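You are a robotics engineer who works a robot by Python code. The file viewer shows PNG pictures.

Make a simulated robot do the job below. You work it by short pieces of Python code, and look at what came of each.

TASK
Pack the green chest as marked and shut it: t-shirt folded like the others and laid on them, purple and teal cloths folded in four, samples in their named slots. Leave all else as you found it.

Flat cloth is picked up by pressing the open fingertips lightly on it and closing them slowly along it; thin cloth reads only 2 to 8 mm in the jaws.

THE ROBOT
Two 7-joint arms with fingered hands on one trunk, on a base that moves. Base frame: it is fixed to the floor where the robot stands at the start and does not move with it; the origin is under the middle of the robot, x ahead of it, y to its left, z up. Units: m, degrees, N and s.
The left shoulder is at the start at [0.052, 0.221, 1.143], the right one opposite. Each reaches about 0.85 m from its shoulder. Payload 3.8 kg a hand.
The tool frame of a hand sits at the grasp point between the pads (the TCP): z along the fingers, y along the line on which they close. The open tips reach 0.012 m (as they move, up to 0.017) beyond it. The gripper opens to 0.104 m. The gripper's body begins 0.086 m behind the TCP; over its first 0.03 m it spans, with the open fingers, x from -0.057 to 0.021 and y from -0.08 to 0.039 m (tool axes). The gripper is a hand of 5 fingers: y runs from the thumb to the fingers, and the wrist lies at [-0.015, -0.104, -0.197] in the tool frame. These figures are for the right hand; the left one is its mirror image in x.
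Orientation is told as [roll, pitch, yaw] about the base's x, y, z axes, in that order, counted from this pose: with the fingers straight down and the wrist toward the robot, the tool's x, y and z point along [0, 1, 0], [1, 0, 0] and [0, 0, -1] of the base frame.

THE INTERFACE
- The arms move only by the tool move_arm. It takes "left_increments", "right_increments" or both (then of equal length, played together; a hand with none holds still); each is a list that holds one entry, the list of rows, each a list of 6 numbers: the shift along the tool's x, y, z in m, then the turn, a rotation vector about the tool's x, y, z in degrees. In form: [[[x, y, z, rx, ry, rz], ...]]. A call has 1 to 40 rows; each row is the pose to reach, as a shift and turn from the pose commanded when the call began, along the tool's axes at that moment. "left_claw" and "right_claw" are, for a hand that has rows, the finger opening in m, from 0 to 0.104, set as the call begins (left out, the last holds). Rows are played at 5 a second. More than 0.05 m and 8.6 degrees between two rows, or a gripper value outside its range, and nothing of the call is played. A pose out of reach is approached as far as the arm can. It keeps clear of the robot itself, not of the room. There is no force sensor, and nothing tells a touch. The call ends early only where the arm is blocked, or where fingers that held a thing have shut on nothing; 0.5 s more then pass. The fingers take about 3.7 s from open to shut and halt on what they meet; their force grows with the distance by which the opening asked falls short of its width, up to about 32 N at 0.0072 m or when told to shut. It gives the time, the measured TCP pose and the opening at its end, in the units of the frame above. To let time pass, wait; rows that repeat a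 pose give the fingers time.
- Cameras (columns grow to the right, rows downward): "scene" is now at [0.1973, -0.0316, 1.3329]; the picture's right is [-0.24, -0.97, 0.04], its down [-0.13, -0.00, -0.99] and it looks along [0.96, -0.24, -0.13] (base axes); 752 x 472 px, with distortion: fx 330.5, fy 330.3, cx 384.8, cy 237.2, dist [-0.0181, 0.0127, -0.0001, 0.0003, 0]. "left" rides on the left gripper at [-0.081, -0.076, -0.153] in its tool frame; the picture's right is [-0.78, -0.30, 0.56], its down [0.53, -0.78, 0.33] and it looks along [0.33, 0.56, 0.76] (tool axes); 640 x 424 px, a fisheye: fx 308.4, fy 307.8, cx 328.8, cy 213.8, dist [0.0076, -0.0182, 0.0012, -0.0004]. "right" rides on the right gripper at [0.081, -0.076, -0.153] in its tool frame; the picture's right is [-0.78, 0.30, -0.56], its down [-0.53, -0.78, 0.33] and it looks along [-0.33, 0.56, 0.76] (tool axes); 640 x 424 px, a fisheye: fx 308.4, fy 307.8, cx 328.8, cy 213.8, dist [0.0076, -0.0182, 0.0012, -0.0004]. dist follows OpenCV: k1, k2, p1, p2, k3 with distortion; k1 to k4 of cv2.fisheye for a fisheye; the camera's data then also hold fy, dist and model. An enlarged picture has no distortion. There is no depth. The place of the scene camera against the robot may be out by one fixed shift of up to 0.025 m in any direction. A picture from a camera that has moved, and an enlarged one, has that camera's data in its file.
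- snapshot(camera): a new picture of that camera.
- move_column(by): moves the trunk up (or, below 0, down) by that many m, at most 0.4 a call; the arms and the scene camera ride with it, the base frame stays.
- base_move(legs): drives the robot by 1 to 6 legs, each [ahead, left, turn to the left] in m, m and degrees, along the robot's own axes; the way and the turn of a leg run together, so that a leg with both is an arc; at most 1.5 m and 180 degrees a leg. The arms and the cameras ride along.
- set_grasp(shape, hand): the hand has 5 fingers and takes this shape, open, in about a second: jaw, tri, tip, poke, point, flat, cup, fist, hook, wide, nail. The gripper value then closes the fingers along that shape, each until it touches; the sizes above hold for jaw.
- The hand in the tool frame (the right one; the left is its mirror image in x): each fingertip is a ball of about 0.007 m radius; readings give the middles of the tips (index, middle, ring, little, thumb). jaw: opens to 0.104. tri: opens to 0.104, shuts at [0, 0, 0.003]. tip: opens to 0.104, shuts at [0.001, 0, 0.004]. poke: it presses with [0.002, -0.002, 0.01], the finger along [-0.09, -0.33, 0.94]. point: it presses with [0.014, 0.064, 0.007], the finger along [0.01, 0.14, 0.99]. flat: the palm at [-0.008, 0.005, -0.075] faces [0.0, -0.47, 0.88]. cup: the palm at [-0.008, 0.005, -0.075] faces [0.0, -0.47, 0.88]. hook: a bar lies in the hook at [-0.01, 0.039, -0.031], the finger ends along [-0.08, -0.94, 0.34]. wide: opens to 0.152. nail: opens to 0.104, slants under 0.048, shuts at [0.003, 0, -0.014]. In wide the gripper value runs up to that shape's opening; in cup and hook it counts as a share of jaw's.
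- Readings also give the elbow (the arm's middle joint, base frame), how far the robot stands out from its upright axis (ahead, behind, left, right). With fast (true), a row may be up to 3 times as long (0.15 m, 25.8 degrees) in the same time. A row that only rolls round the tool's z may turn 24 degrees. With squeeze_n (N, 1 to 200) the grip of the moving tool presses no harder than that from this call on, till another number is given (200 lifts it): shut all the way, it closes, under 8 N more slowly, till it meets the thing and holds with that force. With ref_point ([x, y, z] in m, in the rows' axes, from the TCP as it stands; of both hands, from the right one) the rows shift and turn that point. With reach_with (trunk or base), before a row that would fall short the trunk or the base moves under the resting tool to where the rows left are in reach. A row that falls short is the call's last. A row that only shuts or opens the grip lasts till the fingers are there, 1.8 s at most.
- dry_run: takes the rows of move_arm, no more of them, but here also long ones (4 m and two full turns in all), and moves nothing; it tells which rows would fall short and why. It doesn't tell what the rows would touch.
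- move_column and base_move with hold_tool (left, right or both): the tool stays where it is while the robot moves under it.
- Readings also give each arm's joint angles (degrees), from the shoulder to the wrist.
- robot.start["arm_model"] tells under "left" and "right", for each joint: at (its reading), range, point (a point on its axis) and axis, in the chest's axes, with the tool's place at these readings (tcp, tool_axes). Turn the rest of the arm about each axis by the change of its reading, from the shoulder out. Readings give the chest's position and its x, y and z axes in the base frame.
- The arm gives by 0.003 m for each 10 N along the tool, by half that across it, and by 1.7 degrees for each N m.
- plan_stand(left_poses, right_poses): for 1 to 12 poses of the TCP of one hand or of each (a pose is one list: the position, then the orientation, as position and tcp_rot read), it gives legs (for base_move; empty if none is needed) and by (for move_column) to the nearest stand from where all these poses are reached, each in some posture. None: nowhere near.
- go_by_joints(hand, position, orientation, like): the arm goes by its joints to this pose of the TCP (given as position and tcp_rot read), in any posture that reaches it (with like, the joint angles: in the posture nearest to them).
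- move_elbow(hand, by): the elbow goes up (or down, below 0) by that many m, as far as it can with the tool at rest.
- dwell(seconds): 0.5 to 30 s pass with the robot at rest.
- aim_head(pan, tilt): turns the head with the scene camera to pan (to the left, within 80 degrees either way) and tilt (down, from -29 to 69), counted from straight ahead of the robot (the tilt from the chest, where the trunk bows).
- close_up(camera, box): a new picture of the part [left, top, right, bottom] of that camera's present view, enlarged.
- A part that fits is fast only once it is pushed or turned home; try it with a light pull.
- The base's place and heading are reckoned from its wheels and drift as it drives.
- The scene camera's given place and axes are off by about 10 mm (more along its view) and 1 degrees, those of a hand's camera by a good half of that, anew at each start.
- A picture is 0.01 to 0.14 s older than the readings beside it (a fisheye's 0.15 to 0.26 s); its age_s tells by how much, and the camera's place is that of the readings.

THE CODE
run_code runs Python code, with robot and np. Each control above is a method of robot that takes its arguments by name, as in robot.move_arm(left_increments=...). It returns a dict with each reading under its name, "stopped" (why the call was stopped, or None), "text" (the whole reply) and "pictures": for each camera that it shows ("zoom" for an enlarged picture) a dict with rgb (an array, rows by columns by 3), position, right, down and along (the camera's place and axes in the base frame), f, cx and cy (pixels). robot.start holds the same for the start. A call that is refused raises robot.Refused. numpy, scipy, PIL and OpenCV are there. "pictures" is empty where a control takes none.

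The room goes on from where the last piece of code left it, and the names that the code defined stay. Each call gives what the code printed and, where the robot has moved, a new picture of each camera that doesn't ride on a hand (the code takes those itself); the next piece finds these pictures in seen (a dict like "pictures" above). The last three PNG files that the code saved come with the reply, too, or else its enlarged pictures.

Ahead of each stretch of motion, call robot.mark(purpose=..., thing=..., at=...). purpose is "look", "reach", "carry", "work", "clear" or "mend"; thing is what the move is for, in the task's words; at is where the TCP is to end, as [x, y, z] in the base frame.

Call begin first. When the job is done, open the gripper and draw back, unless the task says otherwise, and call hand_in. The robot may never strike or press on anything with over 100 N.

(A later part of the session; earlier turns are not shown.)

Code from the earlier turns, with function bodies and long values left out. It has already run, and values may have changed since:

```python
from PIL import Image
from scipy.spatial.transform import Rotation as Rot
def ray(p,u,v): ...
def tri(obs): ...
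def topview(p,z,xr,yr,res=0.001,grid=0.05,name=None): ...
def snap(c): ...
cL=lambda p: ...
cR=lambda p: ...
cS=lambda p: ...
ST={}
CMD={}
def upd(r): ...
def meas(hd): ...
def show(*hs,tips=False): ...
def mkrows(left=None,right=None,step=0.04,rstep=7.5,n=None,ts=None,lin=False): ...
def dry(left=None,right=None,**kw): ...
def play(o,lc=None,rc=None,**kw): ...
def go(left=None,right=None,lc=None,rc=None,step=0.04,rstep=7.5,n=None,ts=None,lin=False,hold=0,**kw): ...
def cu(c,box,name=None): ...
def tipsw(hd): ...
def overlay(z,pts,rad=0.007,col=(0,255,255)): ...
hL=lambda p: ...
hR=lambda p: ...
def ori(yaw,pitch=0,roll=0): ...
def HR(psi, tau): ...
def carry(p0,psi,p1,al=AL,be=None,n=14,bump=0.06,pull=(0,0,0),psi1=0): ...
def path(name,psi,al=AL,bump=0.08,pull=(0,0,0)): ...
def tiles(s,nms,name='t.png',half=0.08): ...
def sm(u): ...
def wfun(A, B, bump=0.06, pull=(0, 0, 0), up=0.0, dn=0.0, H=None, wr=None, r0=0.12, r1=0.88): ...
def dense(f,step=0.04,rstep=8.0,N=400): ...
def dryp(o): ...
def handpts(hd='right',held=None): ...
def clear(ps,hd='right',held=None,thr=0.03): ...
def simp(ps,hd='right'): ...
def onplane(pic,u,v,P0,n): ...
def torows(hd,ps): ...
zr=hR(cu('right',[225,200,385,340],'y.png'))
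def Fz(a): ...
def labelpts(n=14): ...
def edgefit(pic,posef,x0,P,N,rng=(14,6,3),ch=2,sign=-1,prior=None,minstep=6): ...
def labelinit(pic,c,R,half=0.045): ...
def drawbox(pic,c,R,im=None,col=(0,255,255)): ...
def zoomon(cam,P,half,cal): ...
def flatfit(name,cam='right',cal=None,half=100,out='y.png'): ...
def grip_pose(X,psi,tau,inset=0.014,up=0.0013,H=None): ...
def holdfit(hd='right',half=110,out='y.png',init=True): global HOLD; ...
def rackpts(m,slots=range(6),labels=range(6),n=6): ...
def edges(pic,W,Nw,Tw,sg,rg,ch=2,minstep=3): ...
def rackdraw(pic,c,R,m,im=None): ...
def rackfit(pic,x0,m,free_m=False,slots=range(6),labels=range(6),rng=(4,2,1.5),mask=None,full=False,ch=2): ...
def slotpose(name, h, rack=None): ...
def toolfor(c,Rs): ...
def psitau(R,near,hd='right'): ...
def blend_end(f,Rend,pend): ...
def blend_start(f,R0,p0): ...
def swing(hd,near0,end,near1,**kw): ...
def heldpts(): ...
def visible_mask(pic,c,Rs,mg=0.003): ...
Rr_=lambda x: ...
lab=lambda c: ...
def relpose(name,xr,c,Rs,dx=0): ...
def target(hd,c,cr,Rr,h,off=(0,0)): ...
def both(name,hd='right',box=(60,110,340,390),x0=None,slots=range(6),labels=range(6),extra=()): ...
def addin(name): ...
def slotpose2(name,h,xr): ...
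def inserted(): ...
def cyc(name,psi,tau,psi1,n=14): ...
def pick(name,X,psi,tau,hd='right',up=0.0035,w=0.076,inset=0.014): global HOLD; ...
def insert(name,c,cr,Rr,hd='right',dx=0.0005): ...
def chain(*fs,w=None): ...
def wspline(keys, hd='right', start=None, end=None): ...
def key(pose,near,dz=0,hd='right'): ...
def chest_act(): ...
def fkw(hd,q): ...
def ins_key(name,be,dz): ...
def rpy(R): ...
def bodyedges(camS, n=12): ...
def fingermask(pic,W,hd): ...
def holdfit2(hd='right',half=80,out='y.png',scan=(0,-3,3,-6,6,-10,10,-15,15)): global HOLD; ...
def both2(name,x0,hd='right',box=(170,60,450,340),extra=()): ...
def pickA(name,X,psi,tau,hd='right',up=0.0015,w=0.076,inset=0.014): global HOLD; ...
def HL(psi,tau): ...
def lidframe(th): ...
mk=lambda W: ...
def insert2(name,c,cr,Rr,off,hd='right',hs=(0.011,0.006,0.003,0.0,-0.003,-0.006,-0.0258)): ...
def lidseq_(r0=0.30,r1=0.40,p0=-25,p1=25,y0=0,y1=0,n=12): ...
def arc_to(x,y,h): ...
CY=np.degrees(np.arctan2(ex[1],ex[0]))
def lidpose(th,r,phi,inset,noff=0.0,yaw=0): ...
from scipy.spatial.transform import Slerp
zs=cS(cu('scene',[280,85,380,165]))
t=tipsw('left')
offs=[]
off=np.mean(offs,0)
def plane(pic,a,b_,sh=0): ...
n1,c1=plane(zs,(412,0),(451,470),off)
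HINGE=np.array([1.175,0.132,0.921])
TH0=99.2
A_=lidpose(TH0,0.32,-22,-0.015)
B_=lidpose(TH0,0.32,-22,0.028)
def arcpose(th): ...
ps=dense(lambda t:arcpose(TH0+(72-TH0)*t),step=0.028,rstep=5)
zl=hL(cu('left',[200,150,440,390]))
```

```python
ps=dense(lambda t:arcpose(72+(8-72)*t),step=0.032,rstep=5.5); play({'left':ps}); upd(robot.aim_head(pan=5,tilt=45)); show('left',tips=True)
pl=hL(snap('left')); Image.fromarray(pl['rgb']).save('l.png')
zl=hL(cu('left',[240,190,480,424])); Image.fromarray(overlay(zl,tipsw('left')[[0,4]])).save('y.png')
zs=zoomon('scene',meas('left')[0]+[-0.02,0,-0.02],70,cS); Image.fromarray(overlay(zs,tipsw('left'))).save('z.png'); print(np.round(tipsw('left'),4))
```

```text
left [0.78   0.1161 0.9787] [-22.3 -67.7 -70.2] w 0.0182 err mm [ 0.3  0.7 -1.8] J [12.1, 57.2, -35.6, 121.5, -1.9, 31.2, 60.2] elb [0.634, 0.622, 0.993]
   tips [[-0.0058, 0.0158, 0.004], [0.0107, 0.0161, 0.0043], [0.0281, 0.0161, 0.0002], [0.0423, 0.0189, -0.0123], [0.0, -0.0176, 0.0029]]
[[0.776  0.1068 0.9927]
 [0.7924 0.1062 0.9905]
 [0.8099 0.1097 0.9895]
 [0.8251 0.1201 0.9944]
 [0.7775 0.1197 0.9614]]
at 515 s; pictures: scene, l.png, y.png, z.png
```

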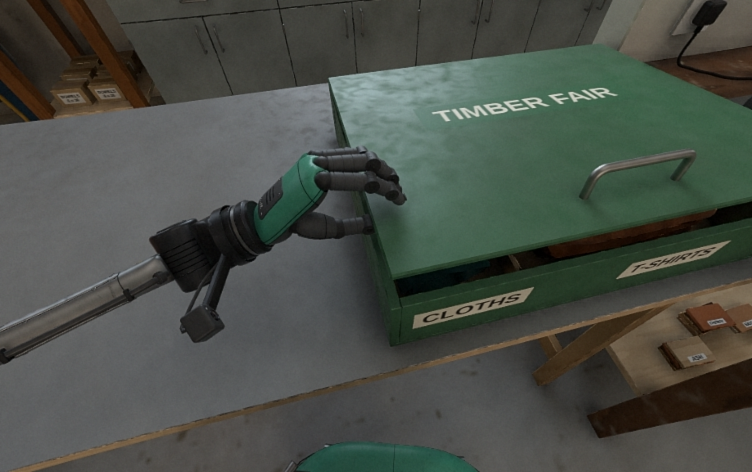

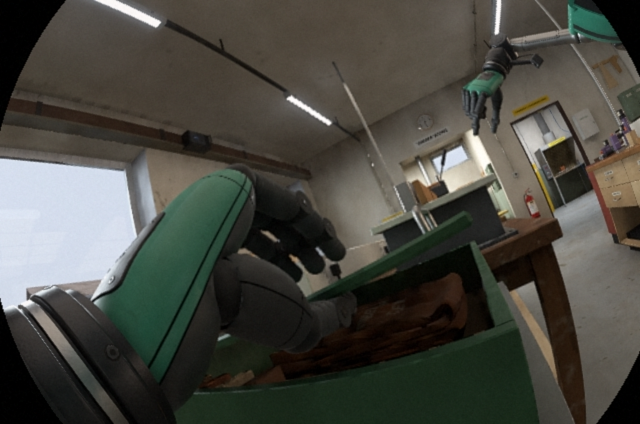

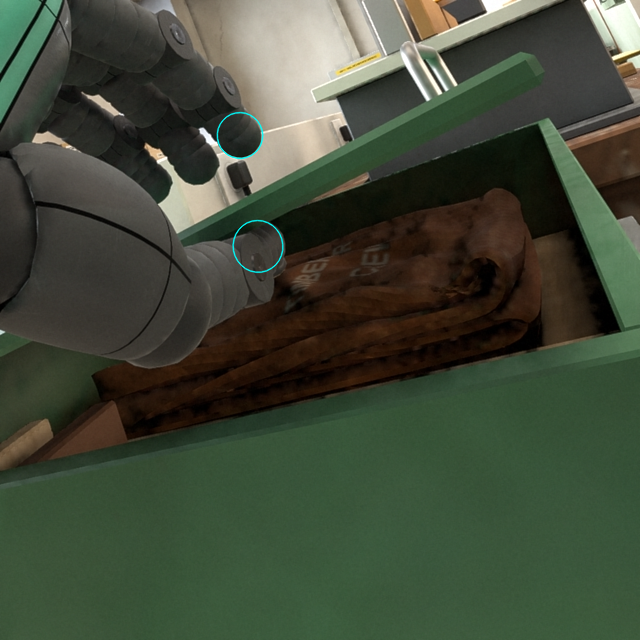

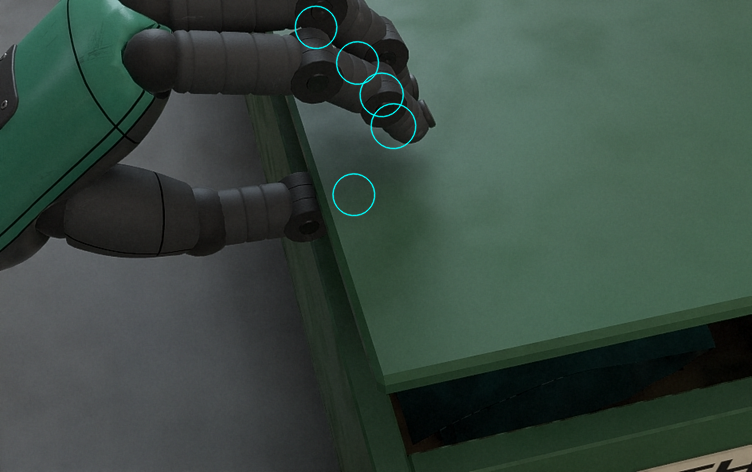

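```python
zh=cS(cu('scene',[565,125,715,220],'z.png')); pr=snap('right'); Image.fromarray(pr['rgb']).save('r.png')
zl=cL(cu('left',[370,190,450,270],'y.png'))
```

```text
at 515 s; pictures: z.png, r.png, y.png
```

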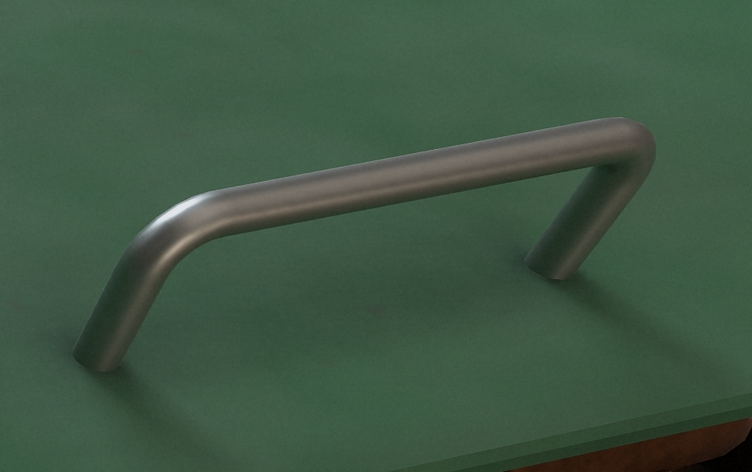

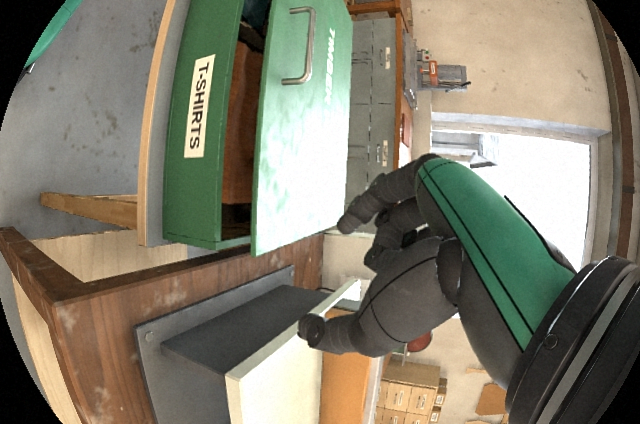

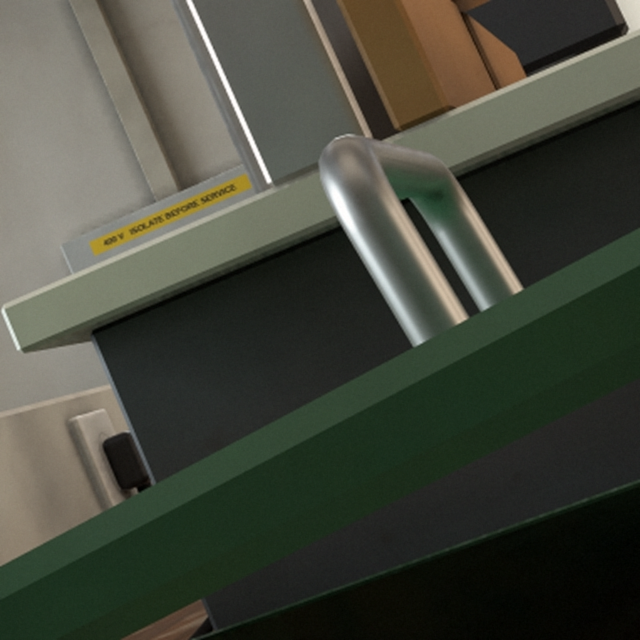

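```python
prc=cR(pr)
for nm,a,b_ in(('foot L',(98,358),(291,11)),('foot R',(552,266),(283,81)),('corner L',(165,224),(314,11)),('corner R',(645,135),(308,81))):
    print(nm,[np.round(x,4) for x in tri([(zh,*a),(prc,*b_)])])
HB=(tri([(zh,165,224),(prc,314,11)])[0]+tri([(zh,645,135),(prc,308,81)])[0])/2
pre=(HB+[0.0,0.008,0.06],ori(-1,0)); print(np.round(pre[0],3))
W=[(np.array([0.66,-0.28,1.13]),Slerp([0,1],Rot.from_matrix([CMD['right'][1],pre[1]]))(0.55).as_matrix()),pre]
o=mkrows(right=W,step=0.04,rstep=8); print(dryp({'right':o['right']+[(pre[0]+[0,0,-0.07],pre[1]),(pre[0]+[-0.008,0,-0.13],ori(-1,-4))]})); simp(o['right']+[(pre[0]+[-0.008,0,-0.13],ori(-1,-4))])
```

```text
foot L [array([ 0.739 , -0.1021,  0.9831]), array([0.0034, 0.0034])]
foot R [array([ 0.7359, -0.22  ,  0.9845]), array([0.0031, 0.0031])]
corner L [array([ 0.746 , -0.1052,  1.0168]), array([0.0041, 0.0041])]
corner R [array([ 0.7415, -0.2214,  1.0191]), array([0.0041, 0.0041])]
[ 0.744 -0.155  1.078]
(13, ['every row is in reach'])
emax 0 at 12 qend [77, 89, -75, 135, 62, -52, 37] elbow min z 1.14 end [ 0.31 -0.29  1.16]
at 515 s; pictures: scene
```

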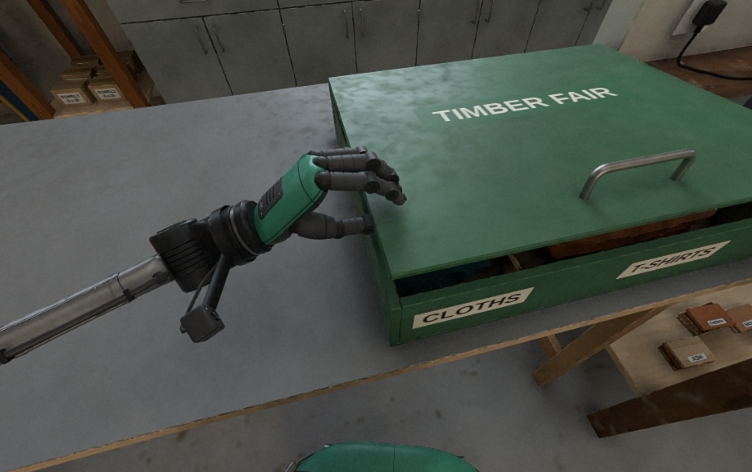

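```python
robot.mark(purpose='reach',thing='handle of the lid',at=[0.744,-0.155,1.016])
upd(robot.set_grasp(shape='jaw',hand='right'))
play(o,rc=0.05); show('right','left')
zr=hR(cu('right',[200,170,440,410])); Image.fromarray(overlay(overlay(zr,tipsw('right')),[HB+[0,s_,0] for s_ in(-0.04,0,0.04)],0.005,(255,255,0))).save('y.png')
zs=zoomon('scene',HB+[0,0,0.03],60,cS); Image.fromarray(overlay(zs,tipsw('right'))).save('z.png')
```

```text
right [ 0.7433 -0.155   1.0778] [ 0.  -0.1 -1.1] w 0.0506 err mm [-0.5  0.3 -0.1] J [83.8, 79.0, -54.6, 127.4, 83.1, -77.0, 30.4] elb [0.3569, -0.2979, 1.162]
left [0.78   0.1159 0.9785] [-22.3 -67.7 -70.2] w 0.0184 err mm [ 0.3  0.5 -2. ] J [12.1, 57.1, -35.6, 121.5, -2.0, 31.3, 60.2] elb [0.634, 0.622, 0.993]
Traceback (most recent call last):
  File "code197", line 4, in <module>
    zr=hR(cu('right',[200,170,440,410])); Image.fromarray(overlay(overlay(zr,tipsw('right')),[HB+[0,s_,0] for s_ in(-0.04,0,0.04)],0.005,(255,255,0))).save('y.png')
                                                          ~~~~~~~^^^^^^^^^^^^^^^^^^^^^^^^^^^^^^^^^^^^^^^^^^^^^^^^^^^^^^^^^^^^^^^^^^^^^^^^^^^^^^^^^^^^
  File "code45", line 5, in overlay
    im=np.ascontiguousarray(z['rgb']).copy()
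                            ~^^^^^^^
IndexError: only integers, slices (`:`), ellipsis (`...`), numpy.newaxis (`None`) and integer or boolean arrays are valid indices
at 519 s; pictures: scene, 914_zoom.png
```

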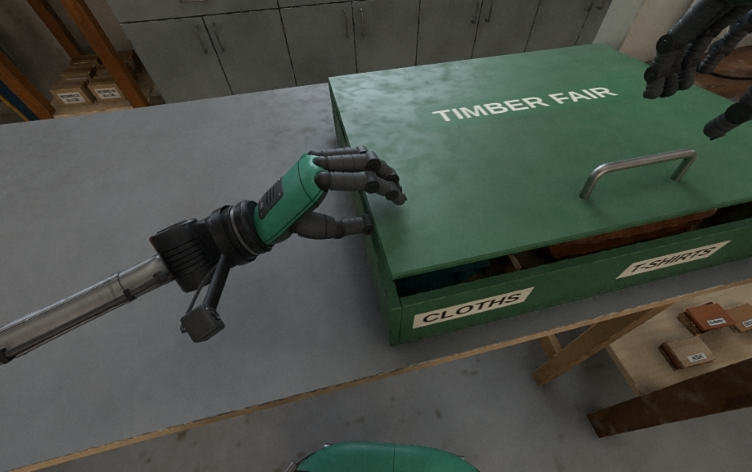

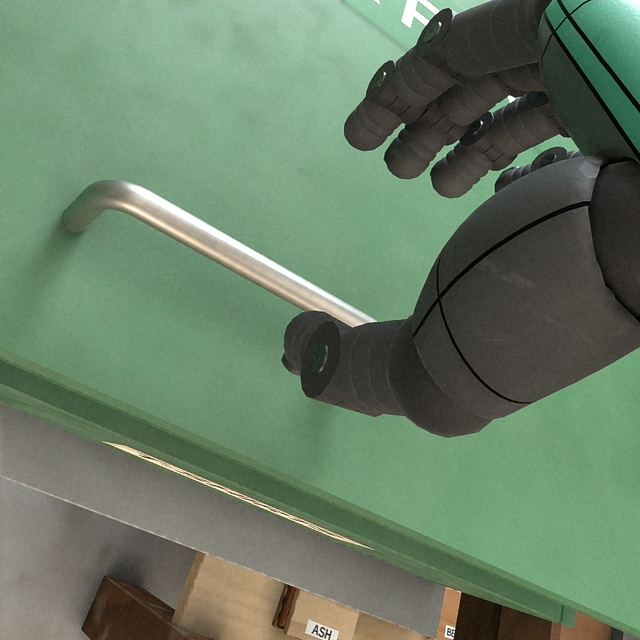

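```python
zr=hR(cu('right',[200,170,440,410]))
n1,c1=plane(zr,(160,213),(350,314)); n2,c2=plane(hR(pr),(312,25),(308,70))
zs=cS(cu('scene',[570,20,750,215],'z.png')); n3,c3=plane(zh,(230,211),(600,142))
for nm,(n_,c_) in(('right-right',(n2,c2)),('right-scene',(n3,c3))):
    print(nm,[np.round(np.linalg.solve([n1,n_,[0,1,0]],[c1,c_,y_]),4) for y_ in(-0.13,-0.19)],'angle',round(np.degrees(np.arccos(abs(n1@n_)))))
print('foot',tri([(zr,76,218),(hR(pr),291,11)]),'corner',tri([(zr,112,188),(hR(pr),314,11)]))
print('foot',tri([(zr,76,218),(zh,98,358)]))
Image.fromarray(overlay(zs,tipsw('right'))).save('z.png')
```

```text
right-right [array([ 0.7445, -0.13  ,  1.01  ]), array([ 0.745 , -0.19  ,  1.0096])] angle 43
right-scene [array([ 0.7432, -0.13  ,  1.0138]), array([ 0.7446, -0.19  ,  1.0109])] angle 22
foot (array([ 0.7407, -0.0987,  0.9745]), [0.0003, 0.0003]) corner (array([ 0.7461, -0.1012,  1.009 ]), [0.0021, 0.0021])
foot (array([ 0.7365, -0.098 ,  0.9834]), [0.0015, 0.0015])
at 519 s; pictures: z.png
```

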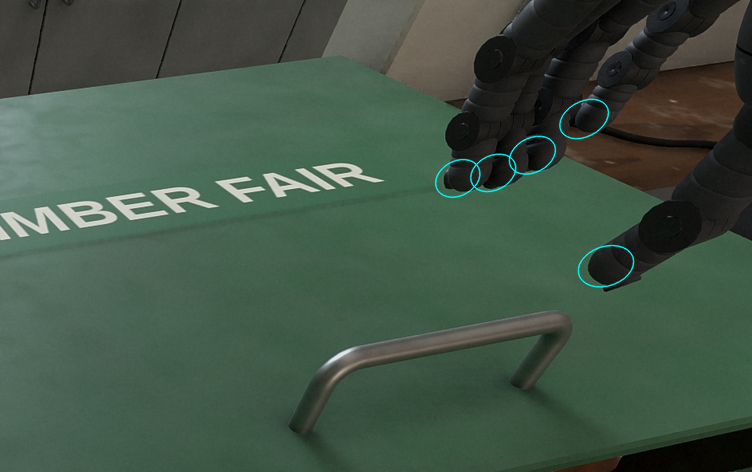

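```python
o_=ori(-1,0); g=np.array([0.745,-0.152,1.003])
robot.mark(purpose='reach',thing='handle of the lid',at=g.tolist())
go(right=[(g,o_)],step=0.022,rc=0.036); go(right=[(g,o_)],rc=0.0,n=1,squeeze_n=22); show('right',tips=True)
a=cu('right',[220,190,440,410])['rgb']
robot.mark(purpose='work',thing='lid of the green chest',at=(g+[0.001,0,0.009]).tolist())
go(right=[(g+[0.001,0,0.009],o_)],n=2); show('right','left',tips=True)
b_=cu('left',[260,200,480,420])['rgb']; Image.fromarray(np.hstack([a,b_])).save('a.png')
```

```text
right [ 0.7426 -0.1513  1.0021] [-0.2  0.  -0.7] w 0.0 err mm [-2.4  0.7 -0.9] J [74.7, 82.4, -59.8, 131.4, 73.9, -66.1, 32.5] elb [0.34, -0.2969, 1.1531]
   tips [[0.009, 0.0024, 0.0023], [-0.0104, 0.0007, 0.0011], [-0.0286, 0.001, 0.0011], [-0.0428, 0.0089, -0.0114], [0.0, -0.0038, 0.0012]]
right [ 0.7445 -0.1518  1.0086] [-0.1  0.2 -0.8] w 0.0 err mm [-1.5  0.2 -3.4] J [75.4, 81.7, -59.1, 130.8, 74.8, -67.4, 32.4] elb [0.3441, -0.2969, 1.153]
   tips [[0.0111, 0.0001, 0.0018], [-0.011, -0.0008, 0.0016], [-0.0271, -0.0001, 0.0], [-0.0422, 0.008, -0.013], [0.0015, -0.0037, 0.001]]
left [0.7796 0.1158 0.9803] [-22.2 -67.7 -70.3] w 0.0168 err mm [-0.1  0.4 -0.2] J [12.1, 57.3, -35.5, 121.7, -1.8, 31.1, 60.3] elb [0.6338, 0.6229, 0.9941]
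   tips [[-0.0058, 0.0158, 0.004], [0.0107, 0.0161, 0.0043], [0.0281, 0.0161, 0.0002], [0.0423, 0.0189, -0.0123], [-0.0027, -0.0123, 0.0023]]
at 524 s; pictures: scene, a.png
```

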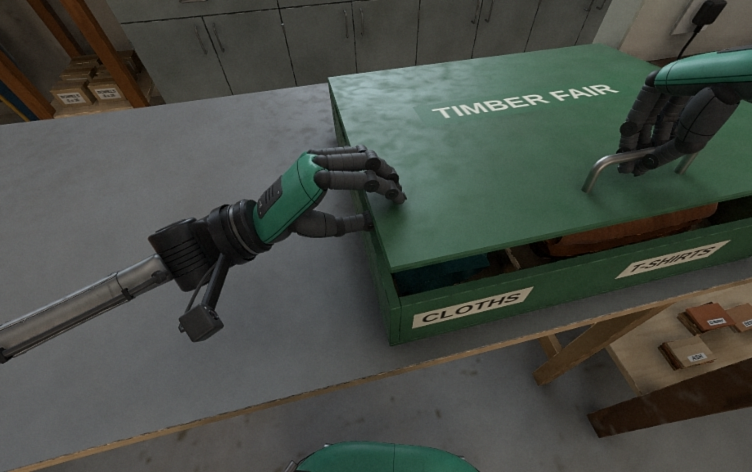

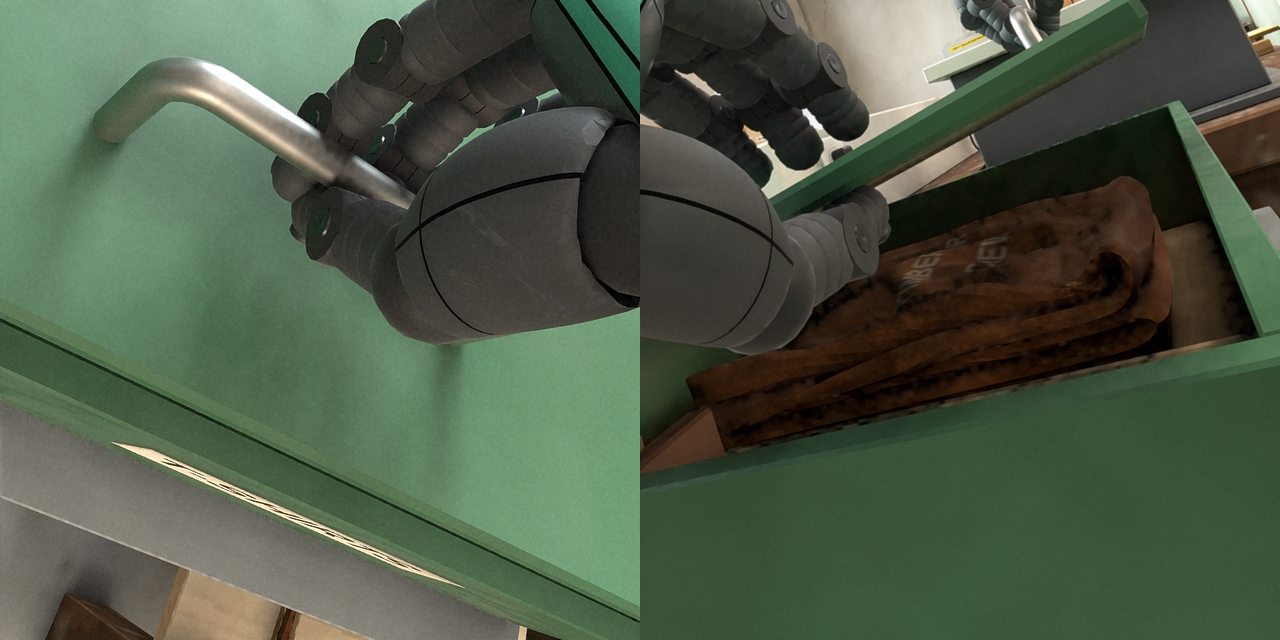

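```python
p,R=CMD['left']; W=[(p+[0,0.045,0],R),(p+[0.02,0.13,0.02],R),(p+[0.06,0.20,0.07],R)]; print(dry(left=W))
robot.mark(purpose='clear',thing='lid of the green chest',at=W[-1][0].tolist())
go(left=W,lc=0.034,step=0.035); show('left','right')
robot.mark(purpose='work',thing='lid of the green chest',at=[0.738,-0.152,0.952])
go(right=[([0.7415,-0.152,0.982],o_),([0.7385,-0.152,0.9535],o_)],n=7); show('right',tips=True)
zl=zoomon('left',[0.76,0.135,0.92],110,hL); zs=zoomon('scene',[0.70,-0.05,0.92],130,cS); Image.fromarray(zl['rgb']).save('y.png'); Image.fromarray(zs['rgb']).save('z.png')
```

```text
(8, ['every row is in reach'])
left [0.8394 0.3167 1.0503] [-22.1 -67.7 -70.4] w 0.035 err mm [-0.3  1.3 -0.2] J [-44.1, 72.4, 33.6, 114.8, 8.1, 61.0, 74.3] elb [0.574, 0.693, 1.0989]
right [ 0.7439 -0.1513  1.009 ] [ 0.1  0.1 -0.8] w 0.0 err mm [-2.1  0.7 -3. ] J [75.4, 81.8, -59.1, 130.9, 74.9, -67.3, 32.5] elb [0.3428, -0.2969, 1.153]
right [ 0.7353 -0.1513  0.9526] [-0.1 -0.1 -0.7] w 0.0 err mm [-3.2  0.7 -0.9] J [68.4, 84.7, -63.4, 133.0, 66.5, -58.7, 34.9] elb [0.3291, -0.2948, 1.15]
   tips [[0.0071, 0.0016, 0.0033], [-0.01, 0.0002, 0.0016], [-0.0279, 0.0006, 0.0009], [-0.0422, 0.0091, -0.0125], [-0.0014, -0.0039, 0.0025]]
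at 528 s; pictures: scene, y.png, z.png
```

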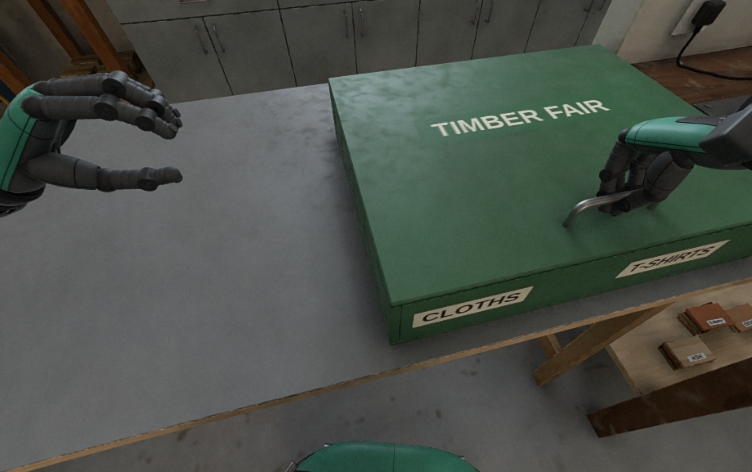

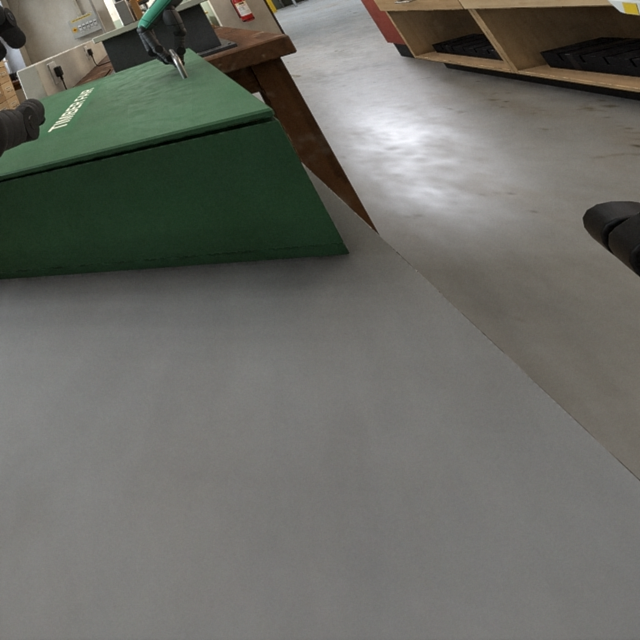

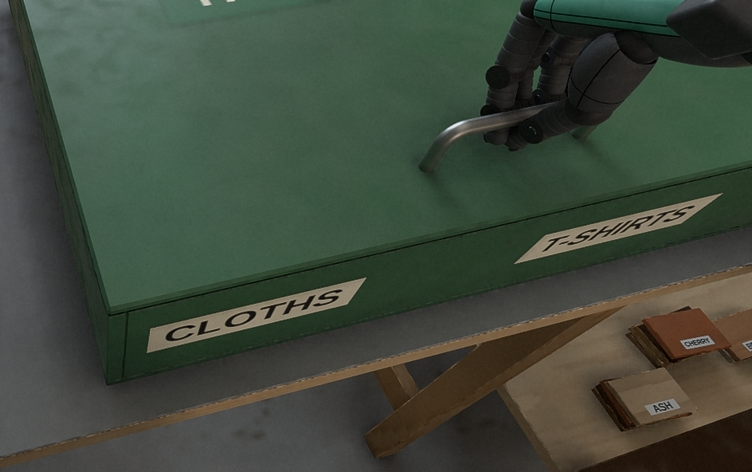

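```python
go(right=[([0.7365,-0.152,0.950],o_)],n=2); show('right')
robot.mark(purpose='clear',thing='lid of the green chest',at=[0.68,-0.22,1.08])
go(right=[CMD['right']],rc=0.042,n=1); print(ST['right_width'])
W=[([0.7365,-0.152,1.0],o_),([0.70,-0.25,1.09],ori(4,-4))]; d=dry(right=W); print(d)
if ST['right_width']>0.035 and 'every row' in d[1][0]: go(right=W,rc=0.07)
upd(robot.aim_head(pan=-8,tilt=38)); show('left','right')
zl=zoomon('left',[0.80,0.135,0.92],45,hL); zs=zoomon('scene',[0.69,0.05,0.91],55,cS); Image.fromarray(zl['rgb']).save('y.png'); Image.fromarray(zs['rgb']).save('z.png')
topview(cS(snap('scene')),0.929,(0.64,1.24),(-0.52,0.2),0.0008,0.05,'t.png')
```

```text
right [ 0.7348 -0.1512  0.9502] [-0.2 -0.1 -0.8] w 0.0 err mm [-1.7  0.8  0.2] J [68.1, 84.9, -63.5, 133.2, 66.1, -58.3, 35.1] elb [0.328, -0.295, 1.1498]
0.0407
(7, ['every row is in reach'])
left [0.8399 0.3169 1.0502] [-22.1 -67.8 -70.3] w 0.035 err mm [ 0.2  1.5 -0.3] J [-43.9, 72.6, 33.2, 114.7, 8.3, 61.0, 74.0] elb [0.575, 0.693, 1.0989]
right [ 0.7    -0.2493  1.0897] [-0.1 -3.9  4. ] w 0.069 err mm [ 0.   0.7 -0.3] J [83.4, 97.3, -56.5, 120.9, 100.1, -65.2, 2.6] elb [0.2691, -0.2791, 1.1833]
at 535 s; pictures: scene, y.png, z.png, t.png
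```

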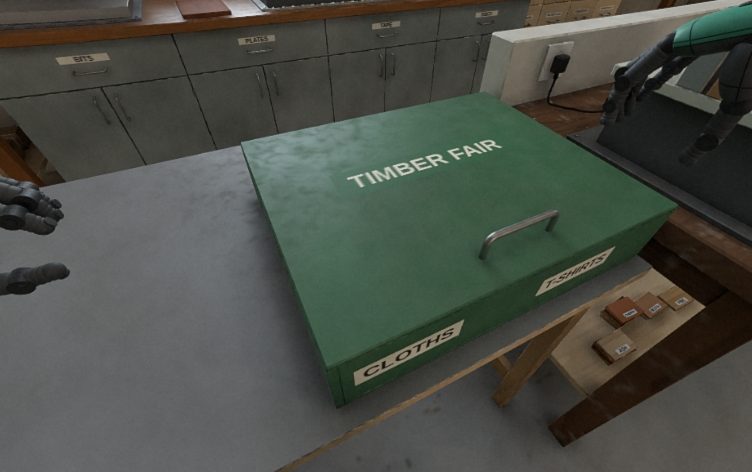

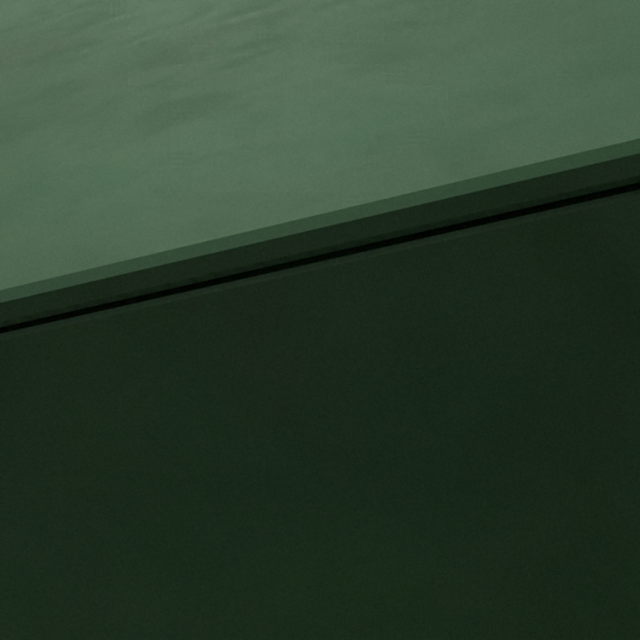

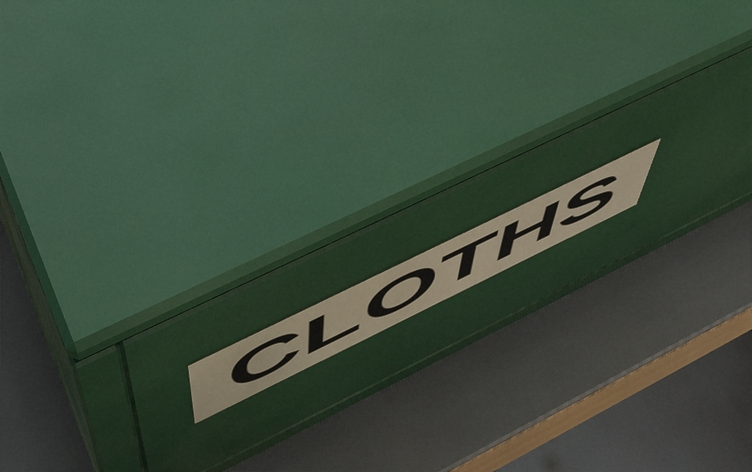

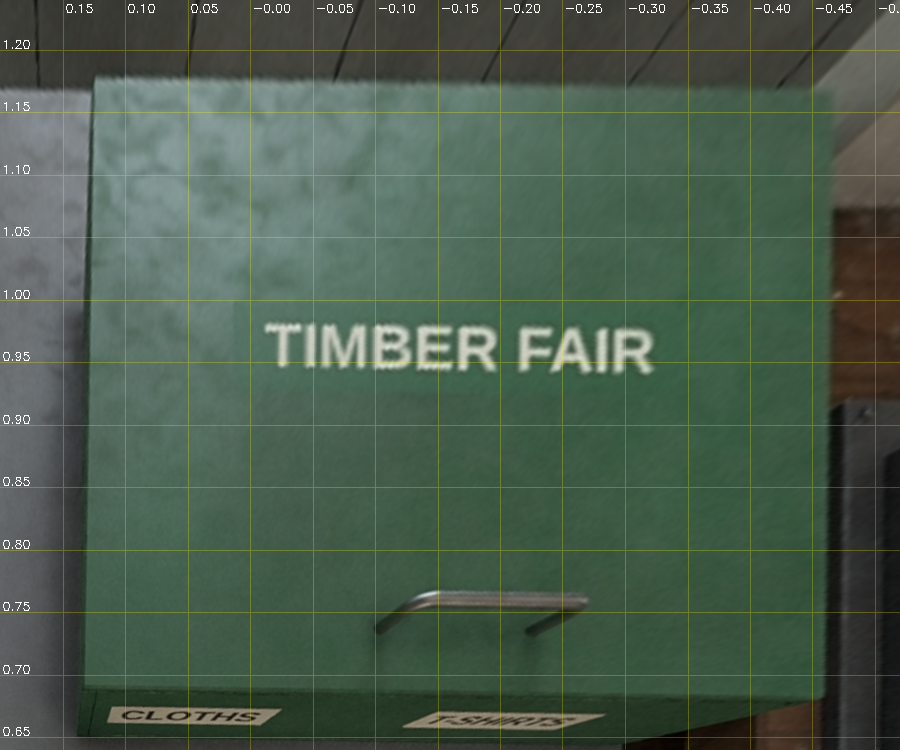

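Request:
hand_in()

```text
Handed in.
```

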